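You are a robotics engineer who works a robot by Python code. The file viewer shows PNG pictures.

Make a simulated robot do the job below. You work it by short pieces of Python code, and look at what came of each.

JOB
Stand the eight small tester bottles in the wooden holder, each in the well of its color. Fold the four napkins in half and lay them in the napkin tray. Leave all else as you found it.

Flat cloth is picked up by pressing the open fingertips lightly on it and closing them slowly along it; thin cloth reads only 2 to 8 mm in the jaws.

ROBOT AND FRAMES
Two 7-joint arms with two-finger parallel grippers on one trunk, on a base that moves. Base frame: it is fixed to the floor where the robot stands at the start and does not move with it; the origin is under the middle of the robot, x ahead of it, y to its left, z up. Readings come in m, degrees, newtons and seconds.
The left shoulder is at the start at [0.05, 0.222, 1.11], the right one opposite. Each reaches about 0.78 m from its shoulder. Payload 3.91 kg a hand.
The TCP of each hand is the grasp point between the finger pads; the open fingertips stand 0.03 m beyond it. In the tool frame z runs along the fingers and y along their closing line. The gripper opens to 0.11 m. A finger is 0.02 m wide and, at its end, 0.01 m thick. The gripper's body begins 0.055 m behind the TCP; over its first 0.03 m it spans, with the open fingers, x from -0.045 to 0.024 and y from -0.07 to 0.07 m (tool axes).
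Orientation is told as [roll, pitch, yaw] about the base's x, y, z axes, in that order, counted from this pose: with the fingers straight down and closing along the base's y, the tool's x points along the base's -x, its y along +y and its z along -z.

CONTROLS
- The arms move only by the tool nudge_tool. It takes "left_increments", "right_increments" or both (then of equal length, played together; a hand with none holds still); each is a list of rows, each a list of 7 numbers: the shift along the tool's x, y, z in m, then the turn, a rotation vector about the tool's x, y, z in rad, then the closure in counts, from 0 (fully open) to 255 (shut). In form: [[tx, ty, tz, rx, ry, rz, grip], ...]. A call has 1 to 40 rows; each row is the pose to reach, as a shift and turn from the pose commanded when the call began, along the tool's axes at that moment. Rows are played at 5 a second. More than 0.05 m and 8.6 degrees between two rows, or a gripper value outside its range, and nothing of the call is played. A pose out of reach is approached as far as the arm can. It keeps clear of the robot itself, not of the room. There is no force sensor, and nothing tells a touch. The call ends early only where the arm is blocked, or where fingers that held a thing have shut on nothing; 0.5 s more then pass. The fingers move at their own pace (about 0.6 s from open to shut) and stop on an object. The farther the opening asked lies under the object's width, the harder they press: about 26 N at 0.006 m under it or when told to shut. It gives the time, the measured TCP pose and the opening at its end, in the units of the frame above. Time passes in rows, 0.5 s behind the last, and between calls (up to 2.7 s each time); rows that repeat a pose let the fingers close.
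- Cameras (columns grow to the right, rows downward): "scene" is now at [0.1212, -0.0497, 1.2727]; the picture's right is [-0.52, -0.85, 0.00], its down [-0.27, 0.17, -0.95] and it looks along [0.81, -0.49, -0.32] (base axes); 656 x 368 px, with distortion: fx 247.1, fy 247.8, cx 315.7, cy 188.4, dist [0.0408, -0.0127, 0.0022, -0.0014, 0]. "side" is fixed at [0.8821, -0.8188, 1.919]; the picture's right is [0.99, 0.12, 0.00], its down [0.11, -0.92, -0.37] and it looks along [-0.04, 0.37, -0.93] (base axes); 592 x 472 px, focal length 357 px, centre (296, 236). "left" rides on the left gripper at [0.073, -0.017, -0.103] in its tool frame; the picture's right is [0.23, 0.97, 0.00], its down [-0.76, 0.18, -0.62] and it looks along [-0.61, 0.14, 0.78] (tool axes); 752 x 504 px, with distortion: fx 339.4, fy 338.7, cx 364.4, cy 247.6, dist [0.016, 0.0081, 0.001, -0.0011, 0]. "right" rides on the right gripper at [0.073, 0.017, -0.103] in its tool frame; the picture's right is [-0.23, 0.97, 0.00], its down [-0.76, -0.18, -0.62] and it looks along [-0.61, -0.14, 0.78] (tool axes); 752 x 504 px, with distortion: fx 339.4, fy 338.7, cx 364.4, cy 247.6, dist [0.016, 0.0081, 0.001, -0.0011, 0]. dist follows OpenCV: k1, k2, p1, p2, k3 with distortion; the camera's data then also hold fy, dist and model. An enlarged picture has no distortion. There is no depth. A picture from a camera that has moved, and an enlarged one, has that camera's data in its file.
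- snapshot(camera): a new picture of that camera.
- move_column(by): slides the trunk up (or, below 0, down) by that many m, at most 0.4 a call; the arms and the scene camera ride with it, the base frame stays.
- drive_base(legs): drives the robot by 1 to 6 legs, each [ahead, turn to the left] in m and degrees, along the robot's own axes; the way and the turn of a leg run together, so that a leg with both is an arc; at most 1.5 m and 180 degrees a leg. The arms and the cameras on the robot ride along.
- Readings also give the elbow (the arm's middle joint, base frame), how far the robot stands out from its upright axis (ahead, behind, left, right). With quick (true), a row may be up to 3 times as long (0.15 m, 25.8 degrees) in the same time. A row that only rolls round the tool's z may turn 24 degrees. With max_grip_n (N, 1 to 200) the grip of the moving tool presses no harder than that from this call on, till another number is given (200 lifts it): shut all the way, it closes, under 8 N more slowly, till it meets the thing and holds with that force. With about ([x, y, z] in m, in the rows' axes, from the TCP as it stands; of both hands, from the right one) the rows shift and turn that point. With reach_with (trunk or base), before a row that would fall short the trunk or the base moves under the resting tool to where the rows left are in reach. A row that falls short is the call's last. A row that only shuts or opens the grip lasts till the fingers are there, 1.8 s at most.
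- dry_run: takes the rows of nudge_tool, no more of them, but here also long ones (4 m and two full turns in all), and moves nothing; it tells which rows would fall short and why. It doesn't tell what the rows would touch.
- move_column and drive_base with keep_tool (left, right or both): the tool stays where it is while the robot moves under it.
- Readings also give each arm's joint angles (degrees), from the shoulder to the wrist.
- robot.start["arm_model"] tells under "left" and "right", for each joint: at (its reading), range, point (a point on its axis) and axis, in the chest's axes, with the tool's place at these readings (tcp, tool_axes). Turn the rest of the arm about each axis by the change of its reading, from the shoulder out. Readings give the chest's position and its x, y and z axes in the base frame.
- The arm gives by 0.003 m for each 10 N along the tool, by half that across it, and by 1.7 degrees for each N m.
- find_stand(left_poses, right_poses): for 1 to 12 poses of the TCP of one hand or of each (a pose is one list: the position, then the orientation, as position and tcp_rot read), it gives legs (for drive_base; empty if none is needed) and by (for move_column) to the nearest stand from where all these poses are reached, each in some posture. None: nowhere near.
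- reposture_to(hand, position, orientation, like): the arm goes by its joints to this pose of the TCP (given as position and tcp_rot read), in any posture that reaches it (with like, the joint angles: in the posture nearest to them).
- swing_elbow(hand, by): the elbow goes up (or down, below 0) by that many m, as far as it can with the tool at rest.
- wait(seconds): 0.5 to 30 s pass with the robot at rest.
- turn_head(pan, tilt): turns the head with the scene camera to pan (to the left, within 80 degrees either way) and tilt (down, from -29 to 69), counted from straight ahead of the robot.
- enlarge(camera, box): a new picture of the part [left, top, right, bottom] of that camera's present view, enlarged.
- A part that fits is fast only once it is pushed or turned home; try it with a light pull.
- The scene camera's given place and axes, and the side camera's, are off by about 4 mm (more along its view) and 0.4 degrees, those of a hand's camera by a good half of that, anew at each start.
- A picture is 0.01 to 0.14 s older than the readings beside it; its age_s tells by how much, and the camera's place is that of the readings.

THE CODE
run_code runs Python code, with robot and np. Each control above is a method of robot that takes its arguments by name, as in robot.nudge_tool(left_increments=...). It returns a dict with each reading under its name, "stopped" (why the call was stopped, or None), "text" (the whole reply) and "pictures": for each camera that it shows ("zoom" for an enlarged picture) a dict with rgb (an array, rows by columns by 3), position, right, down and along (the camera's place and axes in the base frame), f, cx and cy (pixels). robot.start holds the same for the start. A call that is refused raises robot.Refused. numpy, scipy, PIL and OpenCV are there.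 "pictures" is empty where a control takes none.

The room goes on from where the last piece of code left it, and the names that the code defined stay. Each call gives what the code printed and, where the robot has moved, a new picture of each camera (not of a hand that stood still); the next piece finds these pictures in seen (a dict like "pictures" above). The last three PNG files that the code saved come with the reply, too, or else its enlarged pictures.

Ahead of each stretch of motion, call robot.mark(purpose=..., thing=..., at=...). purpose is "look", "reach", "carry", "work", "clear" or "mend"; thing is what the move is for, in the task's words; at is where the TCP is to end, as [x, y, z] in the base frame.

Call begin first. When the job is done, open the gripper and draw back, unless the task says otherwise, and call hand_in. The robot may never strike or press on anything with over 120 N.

Request:
begin()

```text
The code runs in /workdir/runs/start0.
t: 0.0
left_position: [0.4482, -0.017, 0.9707]
left_tcp_rot: [-0.1, 0.1, 0.1]
left_width: 0.11
left_joint angles: [103.5, 9.2, -98.4, 82.3, -75.8, 85.8, -108.3]
left_elbow: [0.339, 0.25, 1.177]
right_position: [0.2903, -0.3956, 1.0396]
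right_tcp_rot: [0.0, -0.1, 0.0]
right_width: 0.11
right_joint angles: [32.8, 102.9, -14.2, 121.9, -70.4, 100.1, -151.5]
right_elbow: [0.033, -0.513, 1.172]
trunk travel left (down, up): [-0.352, 0.13]
robot x, y, heading: [-0.0001, -0.0003, 0.0]
stands out: [0.49, 0.29, 0.31, 0.58]
chest position: [-0.0, -0.0, 1.1101]
chest axes: [[1.0, 0.0, 0.0], [0.0, 1.0, 0.0], [0.0, 0.0, 1.0]]
head pan, tilt: [-31.5, 18.7]
at 0 s; pictures: scene, right, left, side
```

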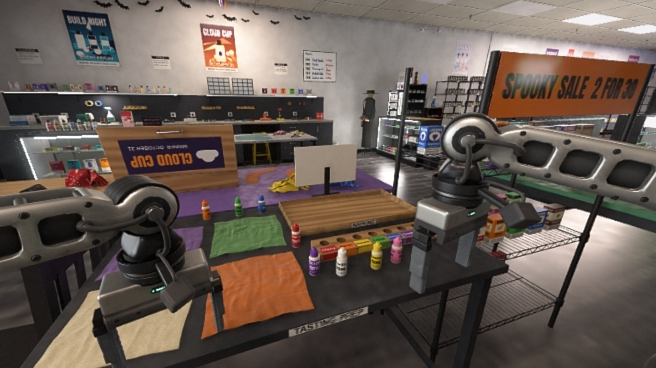

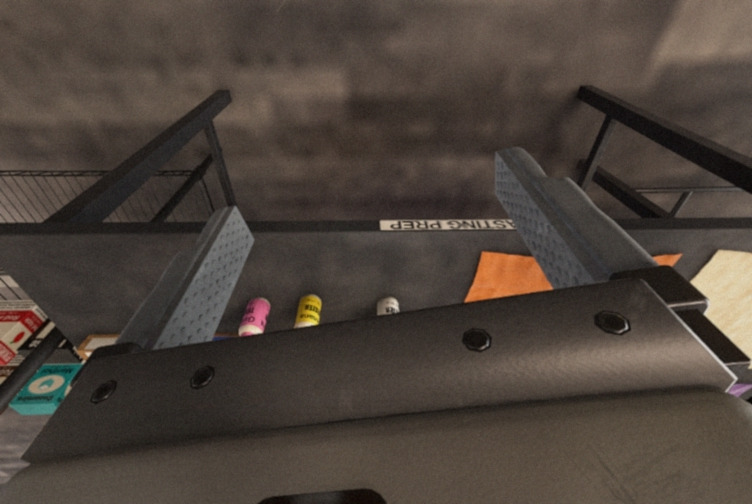

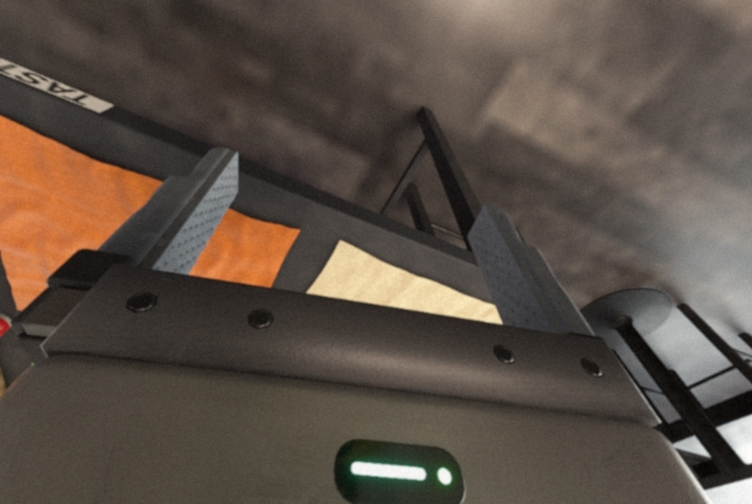

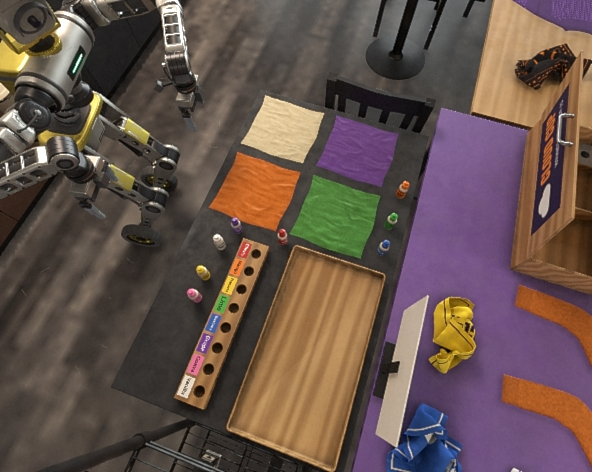

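```python
import pprint
s=robot.start
print({k:v for k,v in s.items() if k not in('pictures','arm_model','text')})
pprint.pprint(s['arm_model'])
for k,p in s['pictures'].items():
    print(k,{a:b for a,b in p.items() if a!='rgb'})
r=robot.enlarge(camera='side',box=[160,200,300,420])
print(r['text'])
r=robot.enlarge(camera='side',box=[190,80,440,280])
r=robot.enlarge(camera='scene',box=[260,180,440,300])
```

```text
{'stopped': None, 't': 0.0, 'left_position': [0.4482, -0.017, 0.9707], 'left_tcp_rot': [-0.1, 0.1, 0.1], 'left_width': 0.11, 'left_joint angles': [103.5, 9.2, -98.4, 82.3, -75.8, 85.8, -108.3], 'left_elbow': [0.339, 0.25, 1.177], 'right_position': [0.2903, -0.3956, 1.0396], 'right_tcp_rot': [0.0, -0.1, 0.0], 'right_width': 0.11, 'right_joint angles': [32.8, 102.9, -14.2, 121.9, -70.4, 100.1, -151.5], 'right_elbow': [0.033, -0.513, 1.172], 'trunk travel left (down, up)': [-0.352, 0.13], 'robot x, y, heading': [-0.0001, -0.0003, 0.0], 'stands out': [0.49, 0.29, 0.31, 0.58], 'chest position': [-0.0, -0.0, 1.1101], 'chest axes': [[1.0, 0.0, 0.0], [0.0, 1.0, 0.0], [0.0, 0.0, 1.0]], 'head pan, tilt': [-31.5, 18.7]}
{'left': {'at': [103.52, 9.18, -98.35, 82.3, -75.79, 85.77, -108.25],
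          'axis': [[0.0, -1.0, 0.0],
                   [-0.2338, 0.0, 0.9723],
                   [-0.9598, -0.1596, -0.2308],
                   [0.2088, 0.1434, -0.9674],
                   [-0.3145, 0.9465, 0.0724],
                   [0.9489, 0.3155, -0.0022],
                   [0.0016, 0.002, 1.0]],
          'point': [[0.05, 0.1578, 0.0],
                    [0.05, 0.2222, 0.0],
                    [0.1357, 0.2365, 0.0206],
                    [0.3394, 0.2502, 0.0666],
                    [0.3869, 0.1688, 0.0648],
                    [0.4485, -0.0166, 0.0506],
                    [0.4484, -0.0167, -0.0044]],
          'range': [[-66.0, 170.0],
                    [-23.0, 147.0],
                    [-147.0, 147.0],
                    [2.0, 144.0],
                    [-164.0, 164.0],
                    [-115.0, 115.0],
                    [-172.0, 172.0]],
          'slides': [False, False, False, False, False, False, False],
          'tcp': [0.4482, -0.017, -0.1394],
          'tool_axes': [[-1.0, -0.0023, 0.0017],
                        [-0.0023, 1.0, -0.002],
                        [-0.0016, -0.002, -1.0]]},
 'right': {'at': [32.82, 102.92, -14.22, 121.95, -70.44, 100.05, -151.53],
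           'axis': [[0.0, -1.0, 0.0],
                    [-0.8404, 0.0, -0.542],
                    [-0.1212, -0.9747, 0.1879],
                    [-0.3056, 0.2167, 0.9272],
                    [0.8655, 0.4691, 0.1756],
                    [-0.4763, 0.8793, -0.0014],
                    [0.0015, -0.0007, -1.0]],
           'point': [[0.05, -0.1578, 0.0],
                     [0.05, -0.2222, 0.0],
                     [0.0392, -0.3093, 0.0168],
                     [0.0328, -0.5134, 0.0624],
                     [0.1205, -0.4873, 0.0852],
                     [0.29, -0.3954, 0.1196],
                     [0.2901, -0.3955, 0.0646]],
           'range': [[-66.0, 170.0],
                     [-23.0, 147.0],
                     [-147.0, 147.0],
                     [2.0, 144.0],
                     [-164.0, 164.0],
                     [-115.0, 115.0],
                     [-172.0, 172.0]],
           'slides': [False, False, False, False, False, False, False],
           'tcp': [0.2903, -0.3956, -0.0704],
           'tool_axes': [[-1.0, 0.0004, -0.0015],
                         [0.0004, 1.0, -0.0007],
                         [0.0015, -0.0007, -1.0]]}}
scene {'position': array([ 0.1212, -0.0497,  1.2727]), 'right': array([-0.5226, -0.8526,  0.    ]), 'down': array([-0.2737,  0.1678, -0.9471]), 'along': array([ 0.8075, -0.4949, -0.321 ]), 'f': 247.1, 'cx': 315.7, 'cy': 188.4, 'fy': 247.8, 'dist': array([ 0.0408, -0.0127,  0.0022, -0.0014,  0.    ]), 'model': 'radial', 'age_s': 0.086}
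right {'position': array([ 0.2162, -0.3786,  1.1427]), 'right': array([2.253e-01, 9.743e-01, 4.000e-04]), 'down': array([ 0.7614, -0.1762,  0.6239]), 'along': array([ 0.608 , -0.1403, -0.7814]), 'f': 339.4, 'cx': 364.4, 'cy': 247.6, 'fy': 338.7, 'dist': array([ 0.016 ,  0.0081,  0.001 , -0.0011,  0.    ]), 'model': 'radial', 'age_s': 0.085}
left {'position': array([ 0.3747, -0.0337,  1.0734]), 'right': array([-2.316e-01,  9.728e-01, -7.000e-04]), 'down': array([0.7622, 0.1819, 0.6212]), 'along': array([ 0.6044,  0.1433, -0.7836]), 'f': 339.4, 'cx': 364.4, 'cy': 247.6, 'fy': 338.7, 'dist': array([ 0.016 ,  0.0081,  0.001 , -0.0011,  0.    ]), 'model': 'radial', 'age_s': 0.094}
side {'position': array([ 0.8821, -0.8188,  1.919 ]), 'right': array([0.993 , 0.1181, 0.    ]), 'down': array([ 0.1096, -0.9215, -0.3726]), 'along': array([-0.044,  0.37 , -0.928]), 'f': 356.8, 'cx': 296.0, 'cy': 236.0, 'age_s': 0.098}
2.15 times; it has an f, cx and cy of its own
at 0 s; pictures: 002_zoom.png, 003_zoom.png, 004_zoom.png
```

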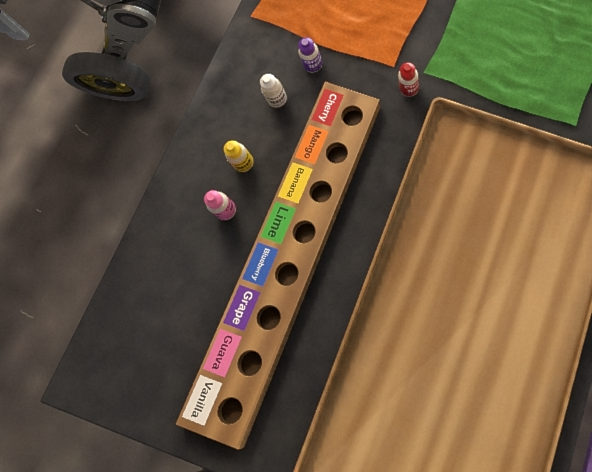

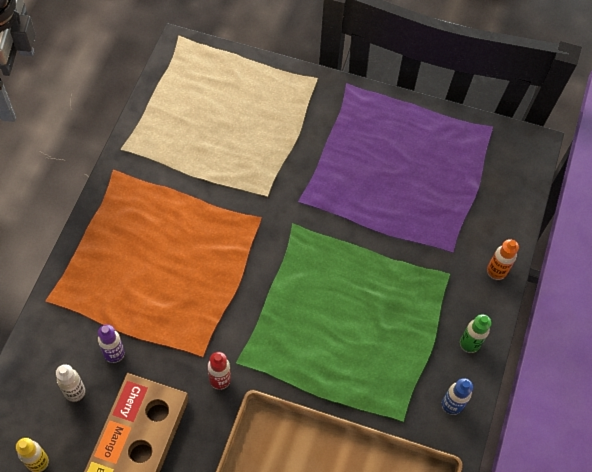

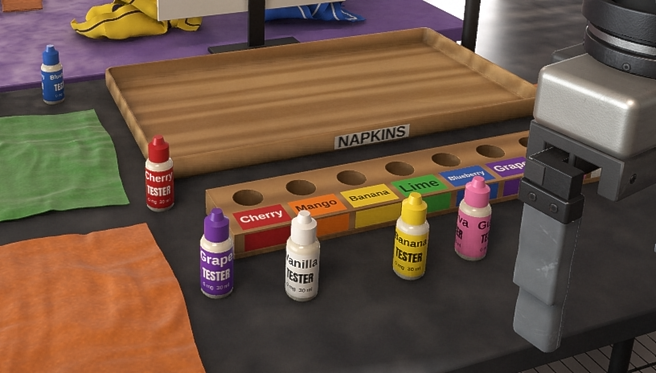

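```python
import cv2, numpy as np
from PIL import Image
from scipy.spatial.transform import Rotation as Rot
np.set_printoptions(precision=4,suppress=True,linewidth=150)
def ray(p,u,v):
    fy=p.get('fy',p['f'])
    if 'dist' in p and p['dist'] is not None:
        K=np.array([[p['f'],0,p['cx']],[0,fy,p['cy']],[0,0,1]])
        x,y=cv2.undistortPoints(np.array([[[u,v]]],float),K,np.array(p['dist'],float))[0,0]
    else:
        x=(u-p['cx'])/p['f'];y=(v-p['cy'])/fy
    d=np.array(p['right'])*x+np.array(p['down'])*y+np.array(p['along'])
    return np.array(p['position']),d/np.linalg.norm(d)
def onz(p,u,v,z):
    o,d=ray(p,u,v); return o+d*(z-o[2])/d[2]
def proj(p,X):
    X=np.atleast_2d(np.array(X,float))-p['position']
    c=np.stack([X@p['right'],X@p['down'],X@p['along']],1)
    fy=p.get('fy',p['f'])
    K=np.array([[p['f'],0,p['cx']],[0,fy,p['cy']],[0,0,1]])
    dist=np.array(p['dist'],float) if p.get('dist') is not None else np.zeros(5)
    uv,_=cv2.projectPoints(c,np.zeros(3),np.zeros(3),K,dist)
    return uv[:,0,:]
def tri(*obs):
    A=np.zeros((3,3));b=np.zeros(3);R=[]
    for p,u,v in obs:
        o,d=ray(p,u,v);M=np.eye(3)-np.outer(d,d);A+=M;b+=M@o;R.append((o,d))
    X=np.linalg.solve(A,b)
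    return X,[round(float(np.linalg.norm(np.cross(X-o,d))),4) for o,d in R]
def zoom(cam,box):
    return robot.enlarge(camera=cam,box=box)['pictures']['zoom']
Z={}
Z['s1']=zoom('side',[175,205,305,308])
Z['c1']=zoom('scene',[280,215,410,288])
Z['c2']=zoom('scene',[180,185,310,258])
for k in Z: print(k,{a:b for a,b in Z[k].items() if a!='rgb'},Z[k]['rgb'].shape)
```

```text
s1 {'position': array([ 0.8821, -0.8188,  1.919 ]), 'right': array([0.993 , 0.1181, 0.    ]), 'down': array([ 0.1096, -0.9215, -0.3726]), 'along': array([-0.044,  0.37 , -0.928]), 'f': 1624.8, 'cx': 551.0, 'cy': 142.6, 'age_s': 0.098} (472, 592, 3)
c1 {'position': array([ 0.1212, -0.0497,  1.2727]), 'right': array([-0.5226, -0.8526,  0.    ]), 'down': array([-0.2737,  0.1678, -0.9471]), 'along': array([ 0.8075, -0.4949, -0.321 ]), 'f': 1252.7, 'cx': 180.3, 'cy': -129.9, 'age_s': 0.086} (373, 656, 3)
c2 {'position': array([ 0.1212, -0.0497,  1.2727]), 'right': array([-0.5226, -0.8526,  0.    ]), 'down': array([-0.2737,  0.1678, -0.9471]), 'along': array([ 0.8075, -0.4949, -0.321 ]), 'f': 1263.2, 'cx': 684.8, 'cy': 18.7, 'age_s': 0.086} (373, 656, 3)
at 0 s; pictures: 005_zoom.png, 006_zoom.png, 007_zoom.png
```

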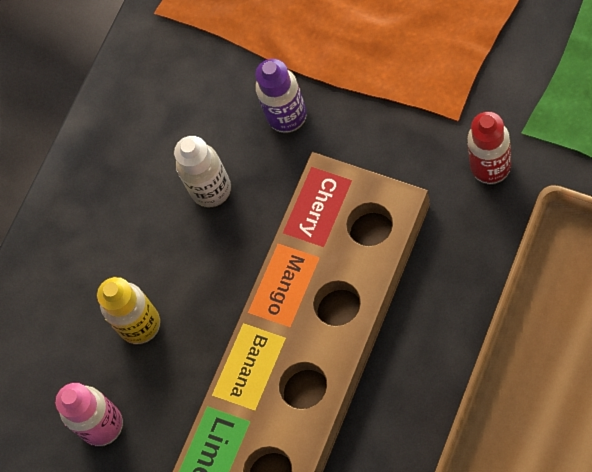

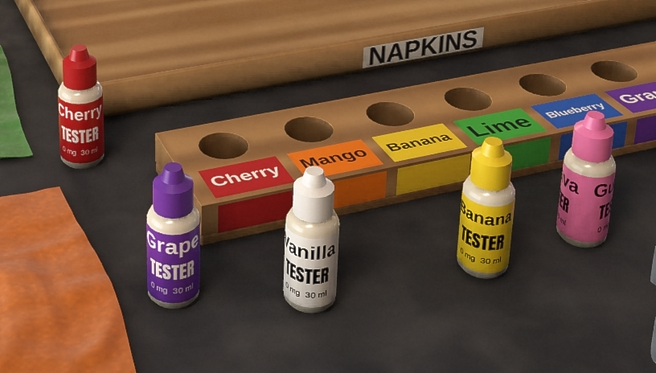

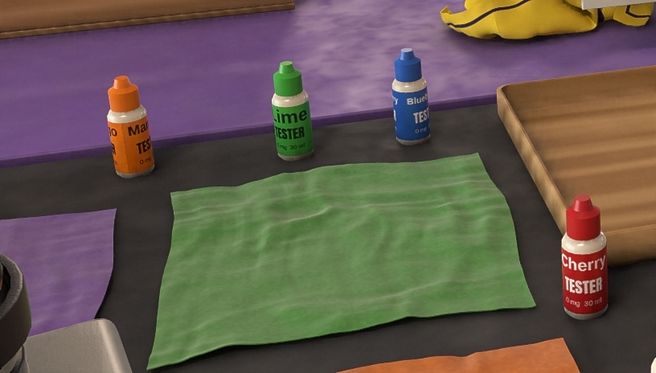

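```python
Z['s2']=zoom('side',[310,165,440,268])
Z['s3']=zoom('side',[150,310,280,413])
Z['s4']=zoom('side',[220,225,410,376])
print('tips')
for n,a,b in [('grape',(271,69),(173,167)),('vanilla',(187,146),(314,171)),('banana',(113,290),(492,142)),('guava',(70,394),(595,115)),('cherry',(487,122),(79,48))]:
    print(n,*tri((Z['s1'],*a),(Z['c1'],*b)))
print('wells')
for a,b in [((369.5,223.5),(223.5,145.5)),((337,303),(309,130)),((303,385),(390,113.5))]:
    print(*tri((Z['s1'],*a),(Z['c1'],*b)))
print('holder corners')
print(*tri((Z['s1'],429,191),(Z['c1'],155,133)))
print('napkin corners')
print(*tri((Z['s1'],459,121),(Z['c1'],59,187)))
print(*tri((Z['s1'],459,121),(Z['c2'],564,338)))
print(*tri((Z['s1'],522,132),(Z['c2'],535,306)))
```

```text
tips
grape [ 0.6378 -0.3703  0.89  ] [0.0076, 0.0076]
vanilla [ 0.5925 -0.4346  0.891 ] [0.0079, 0.0079]
banana [ 0.5648 -0.5417  0.8907] [0.0072, 0.0072]
guava [ 0.5532 -0.6141  0.8927] [0.0068, 0.0068]
cherry [ 0.7924 -0.3914  0.8909] [0.0083, 0.0083]
wells
[ 0.7159 -0.4566  0.8363] [0.008, 0.008]
[ 0.7031 -0.5169  0.8361] [0.0079, 0.0079]
[ 0.6904 -0.577   0.8372] [0.008, 0.008]
holder corners
[ 0.7537 -0.4268  0.8355] [0.0082, 0.0082]
napkin corners
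[ 0.7644 -0.3601  0.8101] [0.0084, 0.0084]
[ 0.7642 -0.3606  0.8104] [0.008, 0.008]
[ 0.8116 -0.3625  0.8085] [0.0084, 0.0084]
at 0 s; pictures: 008_zoom.png, 009_zoom.png, 010_zoom.png
```

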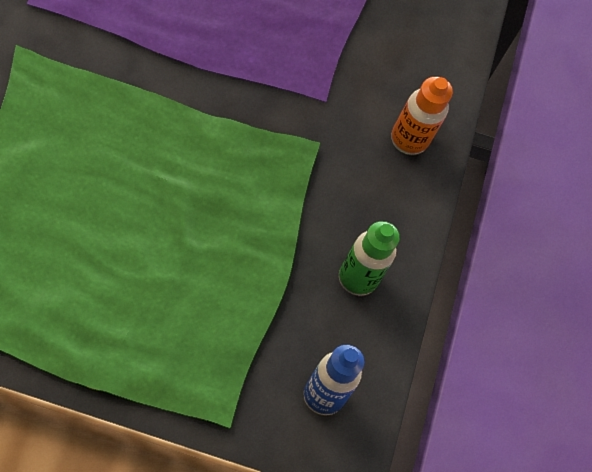

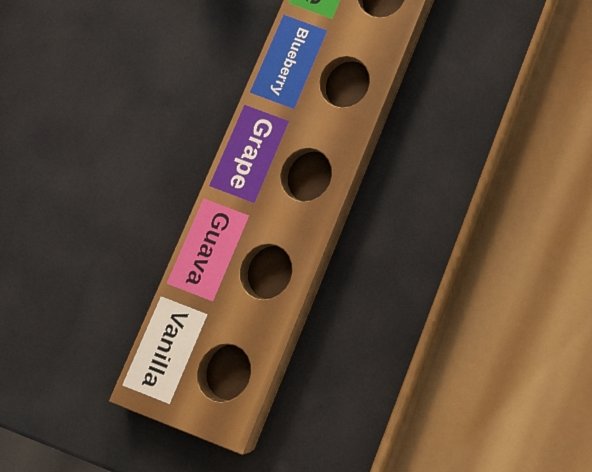

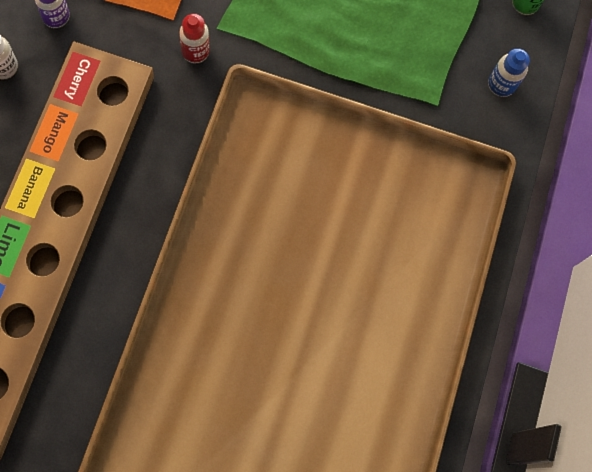

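```python
S0=robot.start['pictures']
def ortho(pics,z,x0,x1,y0,y1,res=0.0015,grid=0.1):
    # image: up=+x, left=+y
    xs=np.arange(x1,x0,-res);ys=np.arange(y1,y0,-res)
    XX,YY=np.meshgrid(xs,ys,indexing='ij')
    P=np.stack([XX.ravel(),YY.ravel(),np.full(XX.size,z)],1)
    out=np.zeros(XX.shape+(3,),np.uint8)
    for p in pics:
        uv=proj(p,P).reshape(XX.shape+(2,)).astype(np.float32)
        dep=((P-p['position'])@p['along']).reshape(XX.shape)
        h,w=p['rgb'].shape[:2]
        m=(uv[...,0]>=0)&(uv[...,0]<w-1)&(uv[...,1]>=0)&(uv[...,1]<h-1)&(dep>0)
        im=cv2.remap(np.ascontiguousarray(p['rgb']),uv[...,0],uv[...,1],cv2.INTER_CUBIC)
        out[m]=im[m]
    if grid:
        for x in np.arange(np.ceil(x0/grid)*grid,x1,grid):
            r=int(round((x1-x)/res)); 
            if 0<=r<out.shape[0]: out[r,::4]=(0,255,255); cv2.putText(out,'%.2f'%x,(2,r-2),0,0.4,(255,255,0),1)
        for y in np.arange(np.ceil(y0/grid)*grid,y1,grid):
            c=int(round((y1-y)/res)); 
            if 0<=c<out.shape[1]: out[::4,c]=(0,255,255); cv2.putText(out,'%.2f'%y,(c+2,12),0,0.4,(255,255,0),1)
    return out
Z['s5']=zoom('side',[195,80,345,200])
Z['s6']=zoom('side',[290,100,440,220])
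Z['s7']=zoom('side',[210,340,375,471])
o=ortho([S0['side']]+[Z[k] for k in ['s4','s5','s6','s7','s1','s2','s3']],0.805,0.3,1.4,-1.15,0.4)
Image.fromarray(o).save('ortho.png')
```

```text
at 0 s; pictures: ortho.png
```

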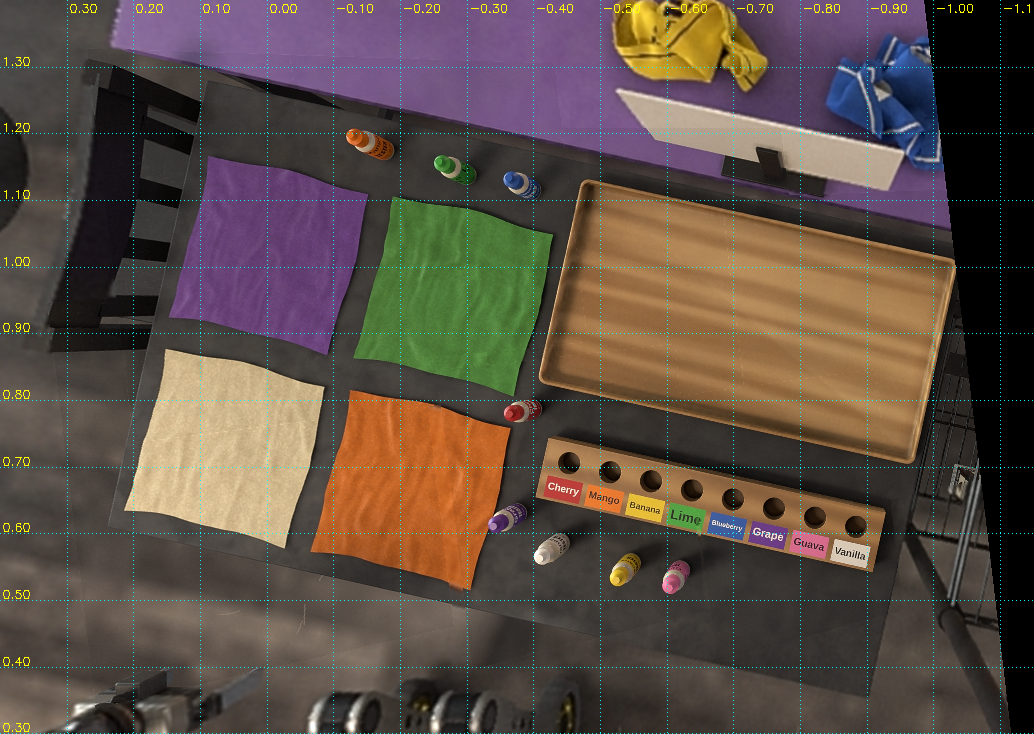

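```python
Z['body']=zoom('side',[0,0,320,255])
p=Z['body'];im=p['rgb'].copy()
im=cv2.resize(im,None,fx=2,fy=2,interpolation=cv2.INTER_CUBIC)
for z in np.arange(0,1.31,0.1):
    a=proj(p,[[0,0,z],[0.1,0,z],[0.2,0,z]])*2
    for q,c in zip(a,[(255,0,0),(0,255,0),(0,255,255)]): cv2.circle(im,tuple(int(v) for v in q),3,c,-1)
    cv2.putText(im,'%.1f'%z,tuple(int(v) for v in a[2]+[4,0]),0,0.45,(255,255,255),1)
Image.fromarray(im).save('body.png')
Z['under']=zoom('scene',[330,230,600,368])
Image.fromarray(Z['under']['rgb']).save('under.png')
th=np.radians(-12.6)
U=np.array([np.cos(th),np.sin(th),0]);W=np.array([-np.sin(th),np.cos(th),0])
def T(u,w,z): return U*(u+0.545)+W*w+np.array([0,0,z])
for pitch in (0,-30,-45,-60):
    r=robot.find_stand(right_poses=[list(T(0.63,-0.14,0.87))+[0,pitch,-12.6]])
    print(pitch,r['text'])
```

```text
0 legs: [[0.0, -38.7], [0.4802, 0.0], [0.0, 98.7]]
by: -0.2
-30 legs: [[0.0, -31.0], [0.4373, 0.0], [0.0, 91.0]]
by: -0.2
-45 legs: [[0.0, -21.8], [0.4039, 0.0], [0.0, 51.8]]
by: -0.2
-60 legs: [[0.375, 0.0], [0.0, 30.0]]
by: -0.2
at 0 s; pictures: scene, side, body.png, under.png
```

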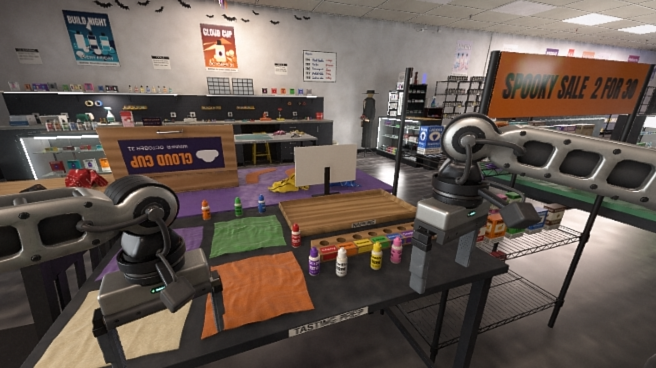

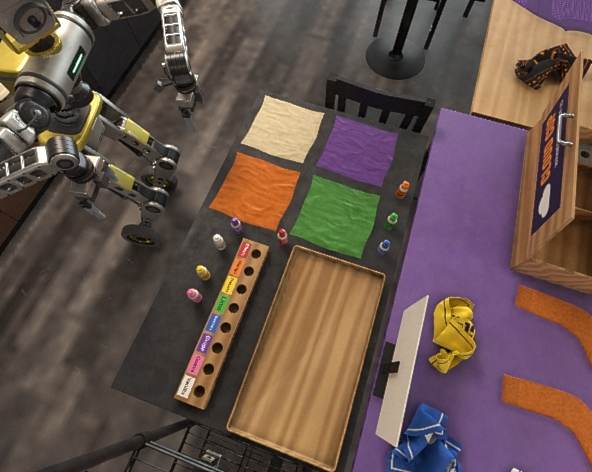

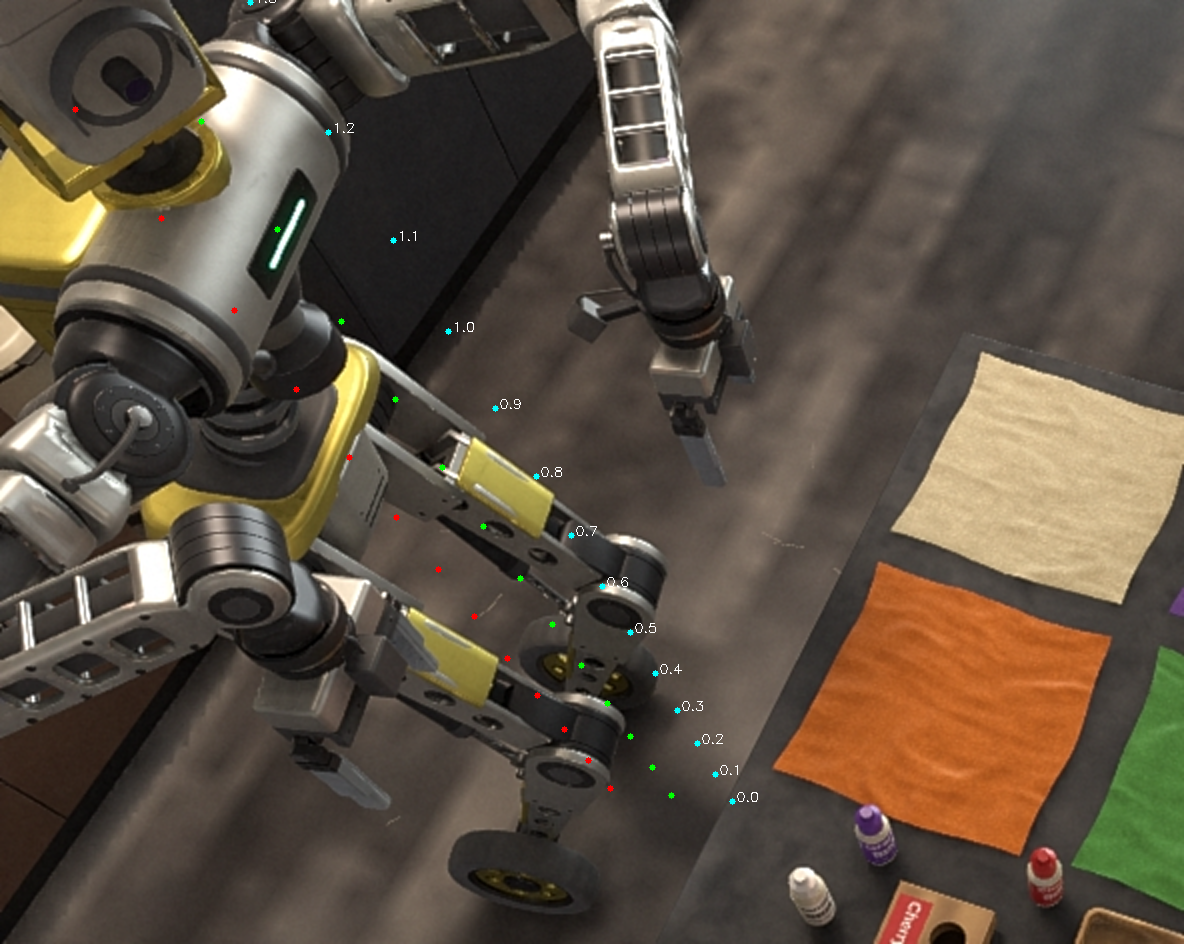

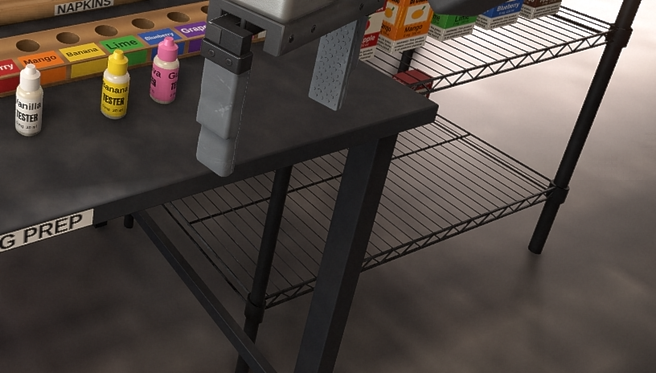

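```python
Z['pel']=zoom('side',[20,70,140,166])
Z['c3']=zoom('scene',[295,238,363,284])
Z['s8']=zoom('side',[205,208,300,284])
for k in ('pel','c3','s8'): print(k,{a:b for a,b in Z[k].items() if a in('f','cx','cy')},Z[k]['rgb'].shape)
for u in (0.45,0.55,0.7,0.8):
    r=robot.find_stand(left_poses=[list(T(u,-0.1,0.84))+[0,0,-12.6]],right_poses=[list(T(u,-0.4,0.84))+[0,0,-12.6]])
    print(u,r['text'])
```

```text
pel {'f': 1754.2, 'cx': 1358.0, 'cy': 816.2} (472, 592, 3)
c3 {'f': 2035.2, 'cx': 218.6, 'cy': -405.9} (373, 656, 3)
s8 {'f': 2215.8, 'cx': 566.2, 'cy': 173.9} (472, 592, 3)
0.45 legs: [[0.0, -45.0], [0.5303, 0.0], [0.0, 30.0]]
by: -0.2
0.55 legs: None
by: None
0.7 legs: None
by: None
0.8 legs: None
by: None
at 0 s; pictures: scene, side, 021_zoom.png, 022_zoom.png, 023_zoom.png
```

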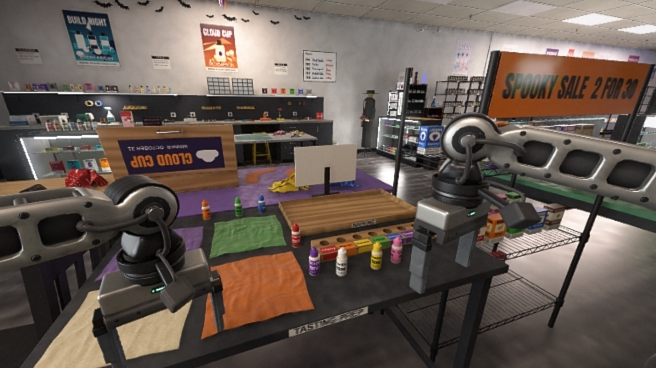

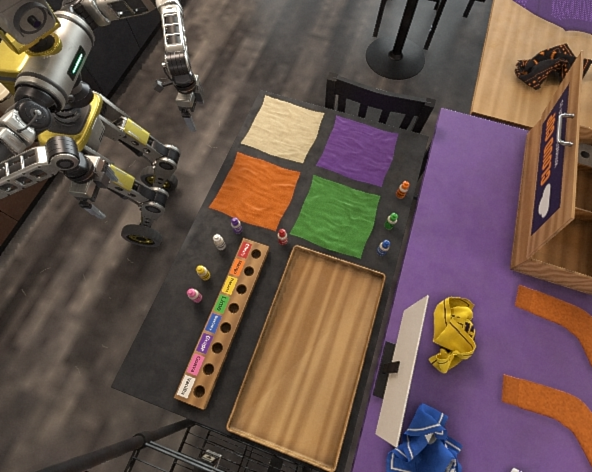

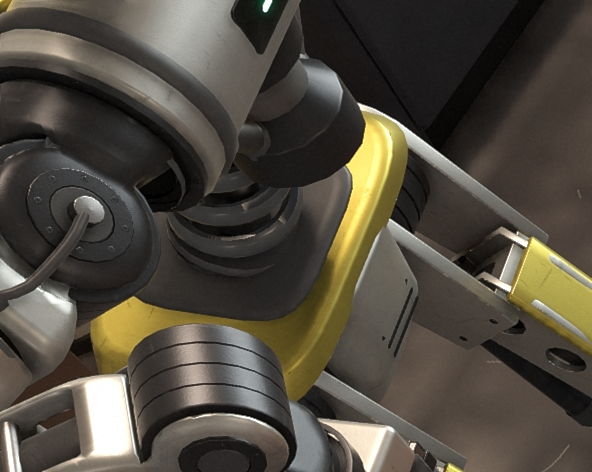

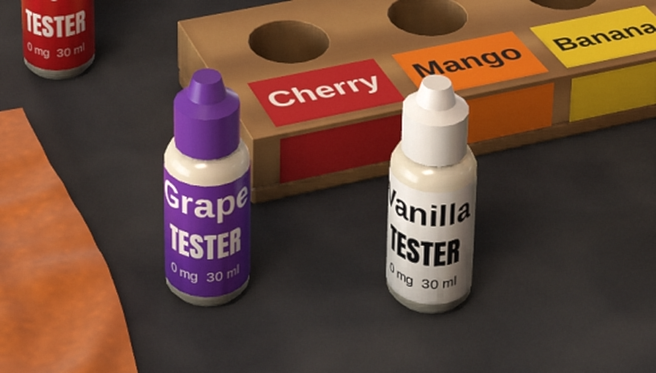

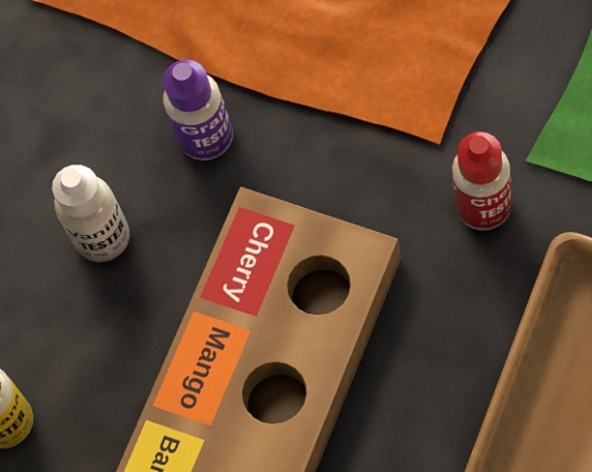

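```python
def ony(p,u,v,y):
    o,d=ray(p,u,v); return o+d*(y-o[1])/d[1]
print('yellow front mid',ony(Z['pel'],362,265,0),'plate',ony(Z['pel'],405,315,0),'chest lower thing',ony(Z['pel'],362,130,0))
print('corners',ony(Z['pel'],405,140,0.1),ony(Z['pel'],320,370,-0.1))
print('wheels',onz(Z['body'],523/2,880/2,0.1),onz(Z['body'],590/2,675/2,0.1))
print('knee',ony(Z['body'],565/2,770/2,-0.17),ony(Z['body'],615/2,610/2,0.09))
# sizes
for nm,p,X,px in [('bottle body',Z['c3'],[0.6378,-0.3703,0.84],86),('cap',Z['c3'],[0.6378,-0.3703,0.872],66),('well',Z['c3'],[0.7159,-0.4566,0.836],81),('well s',Z['s8'],[0.7159,-0.4566,0.836],62.5),('body s',Z['s8'],[0.7924,-0.3914,0.85],57)]:
    print(nm,px/p['f']*((np.array(X)-p['position'])@p['along']))
AM=robot.start['arm_model']
def fk(h,q,full=False):
    m=AM[h];R=np.eye(3);t=np.zeros(3);pts=[];axs=[]
    for i in range(7):
        a=np.array(m['axis'][i]);a=a/np.linalg.norm(a);p=np.array(m['point'][i])
        pts.append(R@p+t);axs.append(R@a)
        Ri=Rot.from_rotvec(a*np.radians(q[i]-m['at'][i])).as_matrix()
        t=R@(p-Ri@p)+t;R=R@Ri
    P=R@np.array(m['tcp'])+t;Rt=R@np.array(m['tool_axes']).T
    return (P,Rt,np.array(pts),np.array(axs)) if full else (P,Rt)
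R0=np.diag([-1.,1,-1])
def rpy2R(r): return Rot.from_euler('xyz',r,degrees=True).as_matrix()@R0
def R2rpy(R): return Rot.from_matrix(R@R0).as_euler('xyz',degrees=True)
def ik(h,P,R,q0,it=80):
    q=np.array(q0,float);lim=np.array(AM[h]['range'])
    for _ in range(it):
        p,Rt,pts,axs=fk(h,q,True)
        e=np.r_[P-p,0.2*Rot.from_matrix(R@Rt.T).as_rotvec()]
        if np.linalg.norm(e)<2e-4: break
        J=np.r_[np.cross(axs,p-pts).T,0.2*axs.T]
        act=np.ones(7)
        for k in range(2):
            Ja=J*act
            dq=np.degrees(Ja.T@np.linalg.solve(Ja@Ja.T+1e-4*np.eye(6),e))
            act=act*~(((q>=lim[:,1]-2)&(dq>0))|((q<=lim[:,0]+2)&(dq<0)))
        dq*=min(1,12/np.abs(dq).max()) if np.abs(dq).max()>0 else 1
        q=np.clip(q+dq,lim[:,0]+2,lim[:,1]-2)
    return q,np.linalg.norm(e)
for h in AM:
    P,Rt,pts,axs=fk(h,AM[h]['at'],True)
    print(h,np.linalg.norm(pts[3]-pts[1]),np.linalg.norm(pts[5]-pts[3]))
    q=list(AM[h]['at'])
    for e in (2,10,20,30,45,144):
        q[3]=e;P,Rt,pts,axs=fk(h,q,True);print(e,round(np.linalg.norm(pts[5]-pts[1]),4),end='; ')
    print()
def stand_of(r):
    if r['legs'] is None: return None
    x=y=h=0
    for a,t in r['legs']:
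        x+=a*np.cos(np.radians(h));y+=a*np.sin(np.radians(h));h+=t
    return round(np.array([x,y,0])@U-0.545,3),round(np.array([x,y,0])@W,3),round(h+12.6,1),r['by']
for w in (0.1,-0.1,-0.25,-0.4,-0.5):
  for u in (0.46,0.49,0.52):
    r=robot.find_stand(left_poses=[list(T(u,w+0.2,0.84))+[0,0,-12.6]],right_poses=[list(T(u,w-0.2,0.84))+[0,0,-12.6]])
    print(w,u,stand_of(r))
```

```text
yellow front mid [-0.0054  0.      0.7983] plate [-0.0024  0.      0.737 ] chest lower thing [0.079  0.     0.9535]
corners [0.0124 0.1    0.8288] [-0.0047 -0.1     0.7985]
wheels [-0.0447 -0.2045  0.1   ] [-0.0366  0.1473  0.1   ]
knee [ 0.14   -0.17    0.4411] [0.1223 0.09   0.4   ]
bottle body 0.030201251985062894
cap 0.022844591804245286
well 0.03270628761792453
well s 0.032334563137467284
body s 0.029688896831844027
left 0.2982816119039187 0.288688499944144
2 0.5862; 10 0.5869; 20 0.5837; 30 0.576; 45 0.5563; 144 0.2192; 
right 0.29830695600337576 0.2886999826809832
2 0.5863; 10 0.5869; 20 0.5837; 30 0.576; 45 0.5564; 144 0.2192; 
0.1 0.46 None
0.1 0.49 None
0.1 0.52 None
-0.1 0.46 (np.float64(-0.13), np.float64(-0.138), -2.4, -0.1)
-0.1 0.49 None
-0.1 0.52 None
-0.25 0.46 (np.float64(-0.097), np.float64(-0.284), -2.4, -0.2)
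-0.25 0.49 None
-0.25 0.52 None
-0.4 0.46 (np.float64(-0.097), np.float64(-0.284), -2.4, -0.2)
-0.4 0.49 None
-0.4 0.52 None
-0.5 0.46 None
-0.5 0.49 None
-0.5 0.52 None
at 0 s; pictures: scene, side
```

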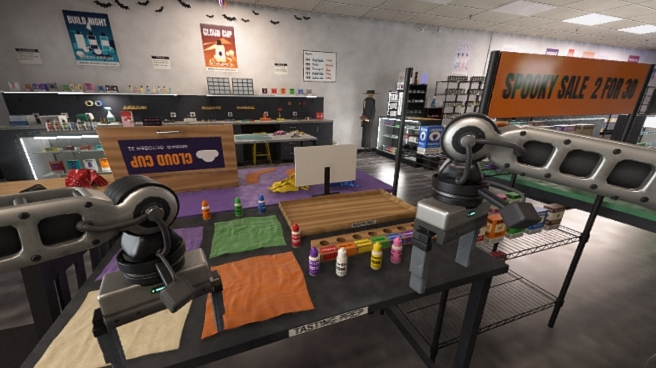

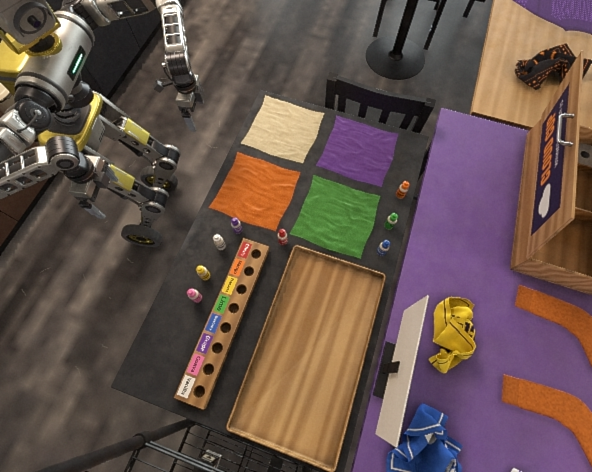

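```python
Z['shelf']=zoom('scene',[380,30,656,368])
Z['shelf2']=zoom('side',[0,330,300,472])
Z['chair']=zoom('side',[300,40,460,168])
def toT(P):
    P=np.array(P);return np.array([P@U-0.545,P@W,P[2]])
for k in ('shelf','shelf2','chair'): print(k,{a:b for a,b in Z[k].items() if a in('f','cx','cy')},Z[k]['rgb'].shape)
sc=S0['scene'];rc=S0['right']
print('post foot right',toT(onz(sc,550,327,0)))
print('table legs feet (right cam)',toT(onz(rc,224,95,0)),toT(onz(rc,584,92,0)))
print('table leg foot (left cam)',toT(onz(S0['left'],423,112,0)))
```

```text
shelf {'f': 278.3, 'cx': 274.8, 'cy': 175.8} (373, 656, 3)
shelf2 {'f': 704.1, 'cx': 584.1, 'cy': 6.3} (472, 592, 3)
chair {'f': 1315.7, 'cx': -13.8, 'cy': 722.8} (472, 592, 3)
post foot right [ 0.2456 -1.7379  0.    ]
table legs feet (right cam) [ 0.0405 -0.7661  0.    ] [0.0414 0.3635 0.    ]
table leg foot (left cam) [0.0377 0.3498 0.    ]
at 0 s; pictures: 045_zoom.png, 046_zoom.png, 047_zoom.png
```

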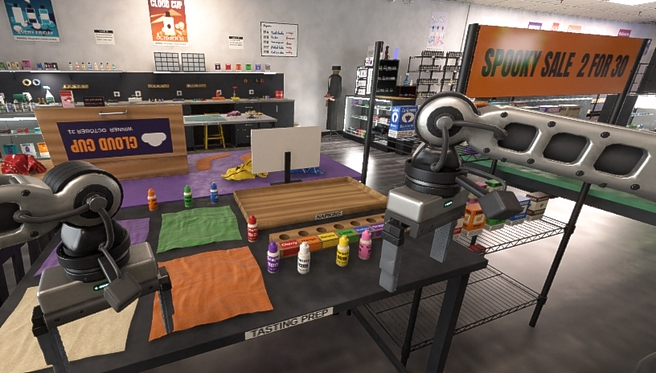

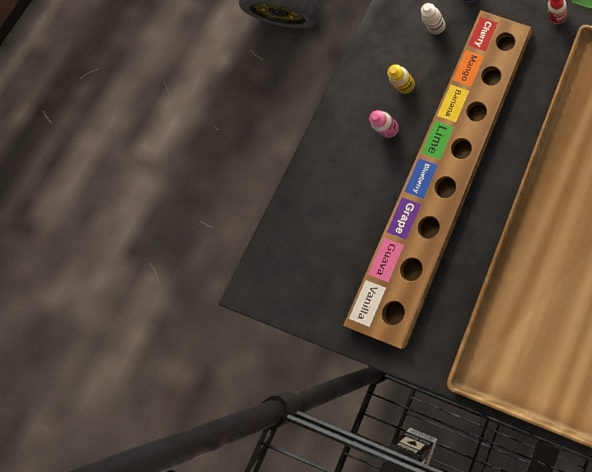

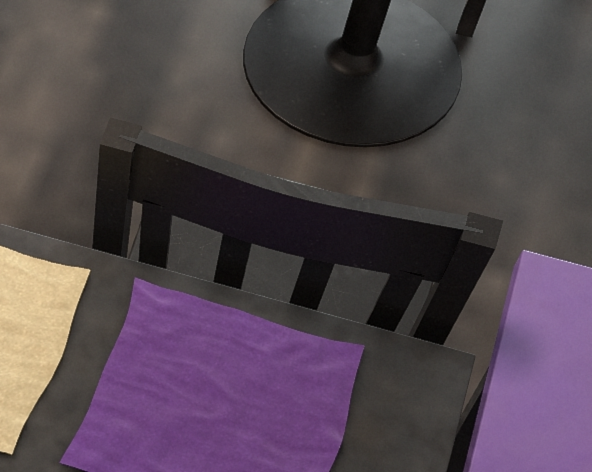

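```python
o1,d1=ray(Z['shelf'],473,25)
o2,d2=ray(Z['shelf2'],280,410)
t=np.linalg.solve(np.array([d1[:2],-d2[:2]]).T,(o2-o1)[:2]);print('banner post',toT(o1+t[0]*d1),toT(o2+t[1]*d2))
for z in (0.85,0.95,1.0):print('chair',toT(onz(Z['chair'],115,135,z)),toT(onz(Z['chair'],482,232,z)))
print('table corners',toT(onz(Z['shelf2'],219,304,0.805)),toT(onz(Z['chair'],474,354,0.805)))
B={}
for n,a,b in [('grape',(271,69),(173,167)),('vanilla',(187,146),(314,171)),('banana',(113,290),(492,142)),('guava',(70,394),(595,115)),('cherry',(487,122),(79,48))]:
    B[n]=tri((Z['s1'],*a),(Z['c1'],*b))[0]
for n,a,b in [('mango',(440,86),(121,78)),('lime',(386,231),(286,64)),('blueberry',(351,355),(406,51))]:
    B[n]=tri((Z['s2'],*a),(Z['c2'],*b))[0]
for n in B: print(n,B[n],toT(B[n]))
for a in [(369.5,223.5),(337,303),(303,385)]: print(toT(onz(Z['s1'],*a,0.836)))
for a in [(344.5,82),(306,174),(266,271),(224,372)]: print(toT(onz(Z['s3'],*a,0.836)))
```

```text
banner post [ 0.2284 -0.8272  1.4219] [ 0.2284 -0.8272  1.0621]
chair [0.2574 0.4813 0.85  ] [0.6529 0.4814 0.85  ]
chair [0.2796 0.3796 0.95  ] [0.6381 0.3797 0.95  ]
chair [0.2906 0.3287 1.    ] [0.6307 0.3288 1.    ]
table corners [-0.0008 -0.8024  0.805 ] [0.6835 0.3671 0.805 ]
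grape [ 0.6378 -0.3703  0.89  ] [ 0.1582 -0.2222  0.89  ]
vanilla [ 0.5925 -0.4346  0.891 ] [ 0.128  -0.2949  0.891 ]
banana [ 0.5648 -0.5417  0.8907] [ 0.1243 -0.4054  0.8907]
guava [ 0.5532 -0.6141  0.8927] [ 0.1288 -0.4786  0.8927]
cherry [ 0.7924 -0.3914  0.8909] [ 0.3136 -0.2091  0.8909]
mango [ 1.1789 -0.1678  0.8896] [0.6421 0.0934 0.8896]
lime [ 1.1417 -0.2912  0.8903] [ 0.6327 -0.0352  0.8903]
blueberry [ 1.1197 -0.3883  0.8908] [ 0.6324 -0.1347  0.8908]
[ 0.25   -0.2968  0.836 ]
[ 0.2503 -0.3582  0.836 ]
[ 0.2504 -0.4192  0.836 ]
[ 0.2506 -0.542   0.836 ]
[ 0.2504 -0.6028  0.836 ]
[ 0.2506 -0.6643  0.836 ]
[ 0.2506 -0.7256  0.836 ]
at 0 s; pictures: none, as the robot has not moved
```

```python
from scipy.optimize import fsolve, least_squares
ST=dict(robot.start)
def upd(r):
    for k,v in r.items():
        if k not in('pictures','text'): ST[k]=v
    return r
def base_T():
    x,y,h=ST['robot x, y, heading'];p=toT([x,y,0]);return np.array([p[0],p[1],h+12.6])
def sim_legs(s,legs):
    u,w,h=s
    for a,t in legs:
        h0,h1=np.radians(h),np.radians(h+t)
        if abs(t)<1e-6: u+=a*np.cos(h0);w+=a*np.sin(h0)
        else:
            r=a/(h1-h0);u+=r*(np.sin(h1)-np.sin(h0));w+=-r*(np.cos(h1)-np.cos(h0))
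        h+=t
    return np.array([u,w,h])
s=base_T();goal=np.array([-0.20,-0.21,0])
def mk(x): 
    r,a=x;b=a-s[2]
    return [[r*np.radians(a),-a],[r*np.radians(b),b]]
x=fsolve(lambda x:(sim_legs(s,mk(x))-goal)[:2],[0.2,70])
legs=[[round(float(a),4),round(float(t),2)] for a,t in mk(x)]
print(s,legs,sim_legs(s,legs))
robot.mark(purpose='reach',thing='tester bottles',at=[float(v) for v in T(0.25,-0.23,0.97)])
r=upd(robot.drive_base(legs=legs));print(r['text']);print(base_T())
robot.mark(purpose='look',thing='tester bottles and wooden holder',at=ST['left_position'])
r=upd(robot.turn_head(pan=-8,tilt=48));print(r['text'])
```

```text
[-0.545  -0.0003 12.6   ] [[0.2361, -81.92], [0.1998, 69.32]] [-0.2  -0.21 -0.  ]
t: 7.1
left_position: [0.7274, -0.3972, 0.9702]
left_tcp_rot: [-0.1, 0.1, -12.5]
left_width: 0.11
left_joint angles: [103.4, 9.2, -98.3, 82.3, -75.9, 85.8, -108.2]
left_elbow: [0.68, -0.113, 1.176]
right_position: [0.4906, -0.7325, 1.0395]
right_tcp_rot: [-0.1, -0.1, -12.6]
right_width: 0.11
right_joint angles: [33.1, 103.1, -14.6, 122.0, -70.4, 99.9, -151.7]
right_elbow: [0.213, -0.791, 1.173]
trunk travel left (down, up): [-0.352, 0.13]
robot x, y, heading: [0.2966, -0.2858, -12.4]
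stands out: [0.49, 0.29, 0.31, 0.58]
chest position: [0.294, -0.2829, 1.11]
chest axes: [[0.976, -0.218, -0.0002], [0.218, 0.976, 0.0], [0.0002, 0.0, 1.0]]
head pan, tilt: [-31.5, 18.7]
[-0.1932 -0.2142  0.2   ]
t: 8.4
left_position: [0.7274, -0.3972, 0.9705]
left_tcp_rot: [-0.1, 0.1, -12.4]
left_width: 0.11
left_joint angles: [103.5, 9.2, -98.3, 82.3, -75.8, 85.8, -108.2]
left_elbow: [0.68, -0.113, 1.176]
right_position: [0.4908, -0.7324, 1.0395]
right_tcp_rot: [0.0, -0.1, -12.6]
right_width: 0.11
right_joint angles: [33.1, 103.1, -14.6, 122.0, -70.4, 99.9, -151.6]
right_elbow: [0.214, -0.791, 1.173]
trunk travel left (down, up): [-0.352, 0.13]
robot x, y, heading: [0.2968, -0.2858, -12.4]
stands out: [0.49, 0.29, 0.31, 0.58]
chest position: [0.294, -0.2829, 1.1101]
chest axes: [[0.976, -0.2177, 0.0], [0.2177, 0.976, 0.0], [0.0, 0.0, 1.0]]
head pan, tilt: [-7.9, 48.0]
at 8 s; pictures: scene, right, left, side
```

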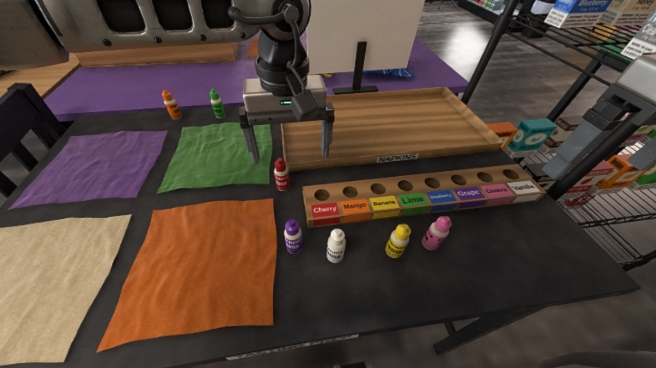

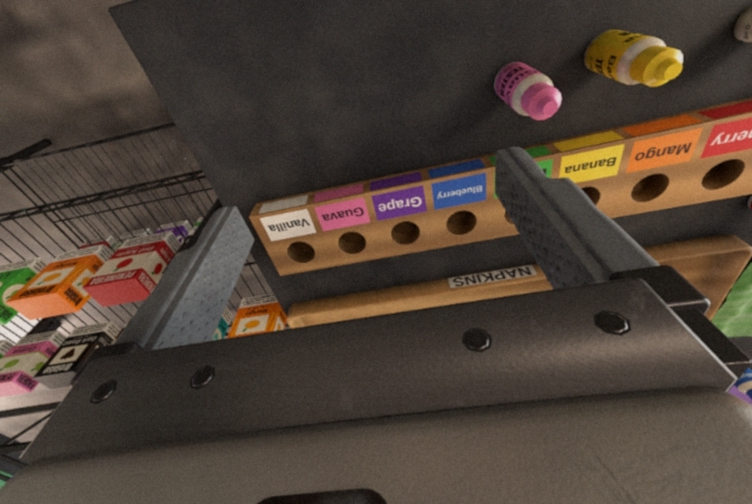

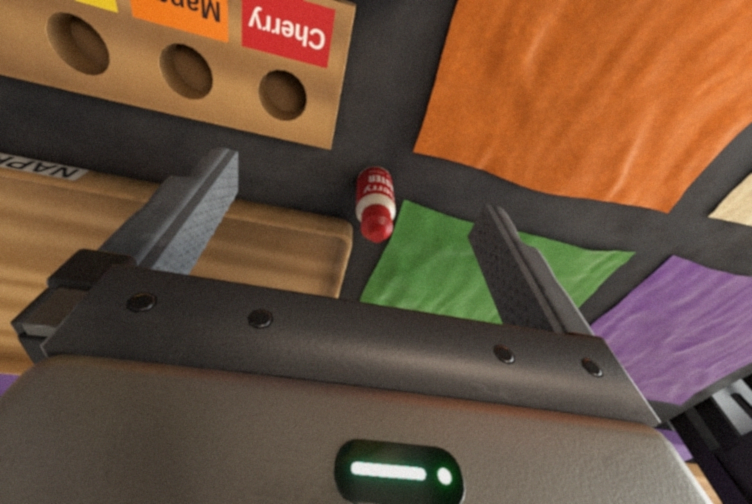

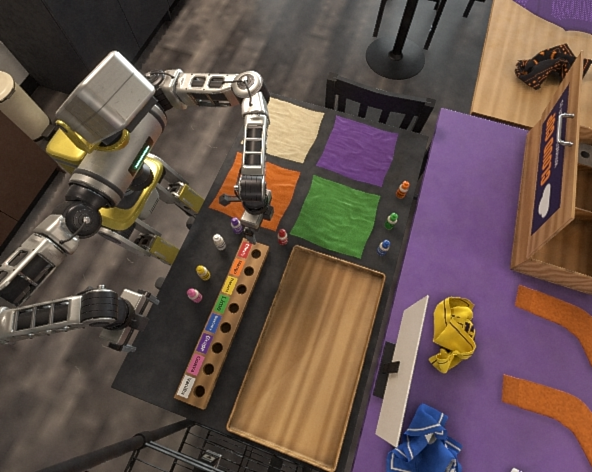

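```python
P1=dict(seen);ST1=dict(ST)
Z['a1']=zoom('scene',[262,150,422,268])
Z['a2']=zoom('scene',[370,160,550,265])
Z['a3']=zoom('scene',[228,112,348,180])
for k in ('a1','a2','a3'): print(k,{a:b for a,b in Z[k].items() if a!='rgb'},Z[k]['rgb'].shape)
```

```text
a1 {'position': array([ 0.4082, -0.3197,  1.227 ]), 'right': array([-0.3503, -0.9366,  0.    ]), 'down': array([-0.6957,  0.2602, -0.6696]), 'along': array([ 0.6271, -0.2346, -0.7427]), 'f': 786.4, 'cx': 244.8, 'cy': 121.9, 'age_s': 0.089} (373, 656, 3)
a2 {'position': array([ 0.4082, -0.3197,  1.227 ]), 'right': array([-0.3503, -0.9366,  0.    ]), 'down': array([-0.6957,  0.2602, -0.6696]), 'along': array([ 0.6271, -0.2346, -0.7427]), 'f': 885.4, 'cx': -179.8, 'cy': 101.3, 'age_s': 0.089} (373, 656, 3)
a3 {'position': array([ 0.4082, -0.3197,  1.227 ]), 'right': array([-0.3503, -0.9366,  0.    ]), 'down': array([-0.6957,  0.2602, -0.6696]), 'along': array([ 0.6271, -0.2346, -0.7427]), 'f': 1357.1, 'cx': 478.7, 'cy': 418.3, 'age_s': 0.089} (373, 656, 3)
at 8 s; pictures: 051_zoom.png, 052_zoom.png, 053_zoom.png
```

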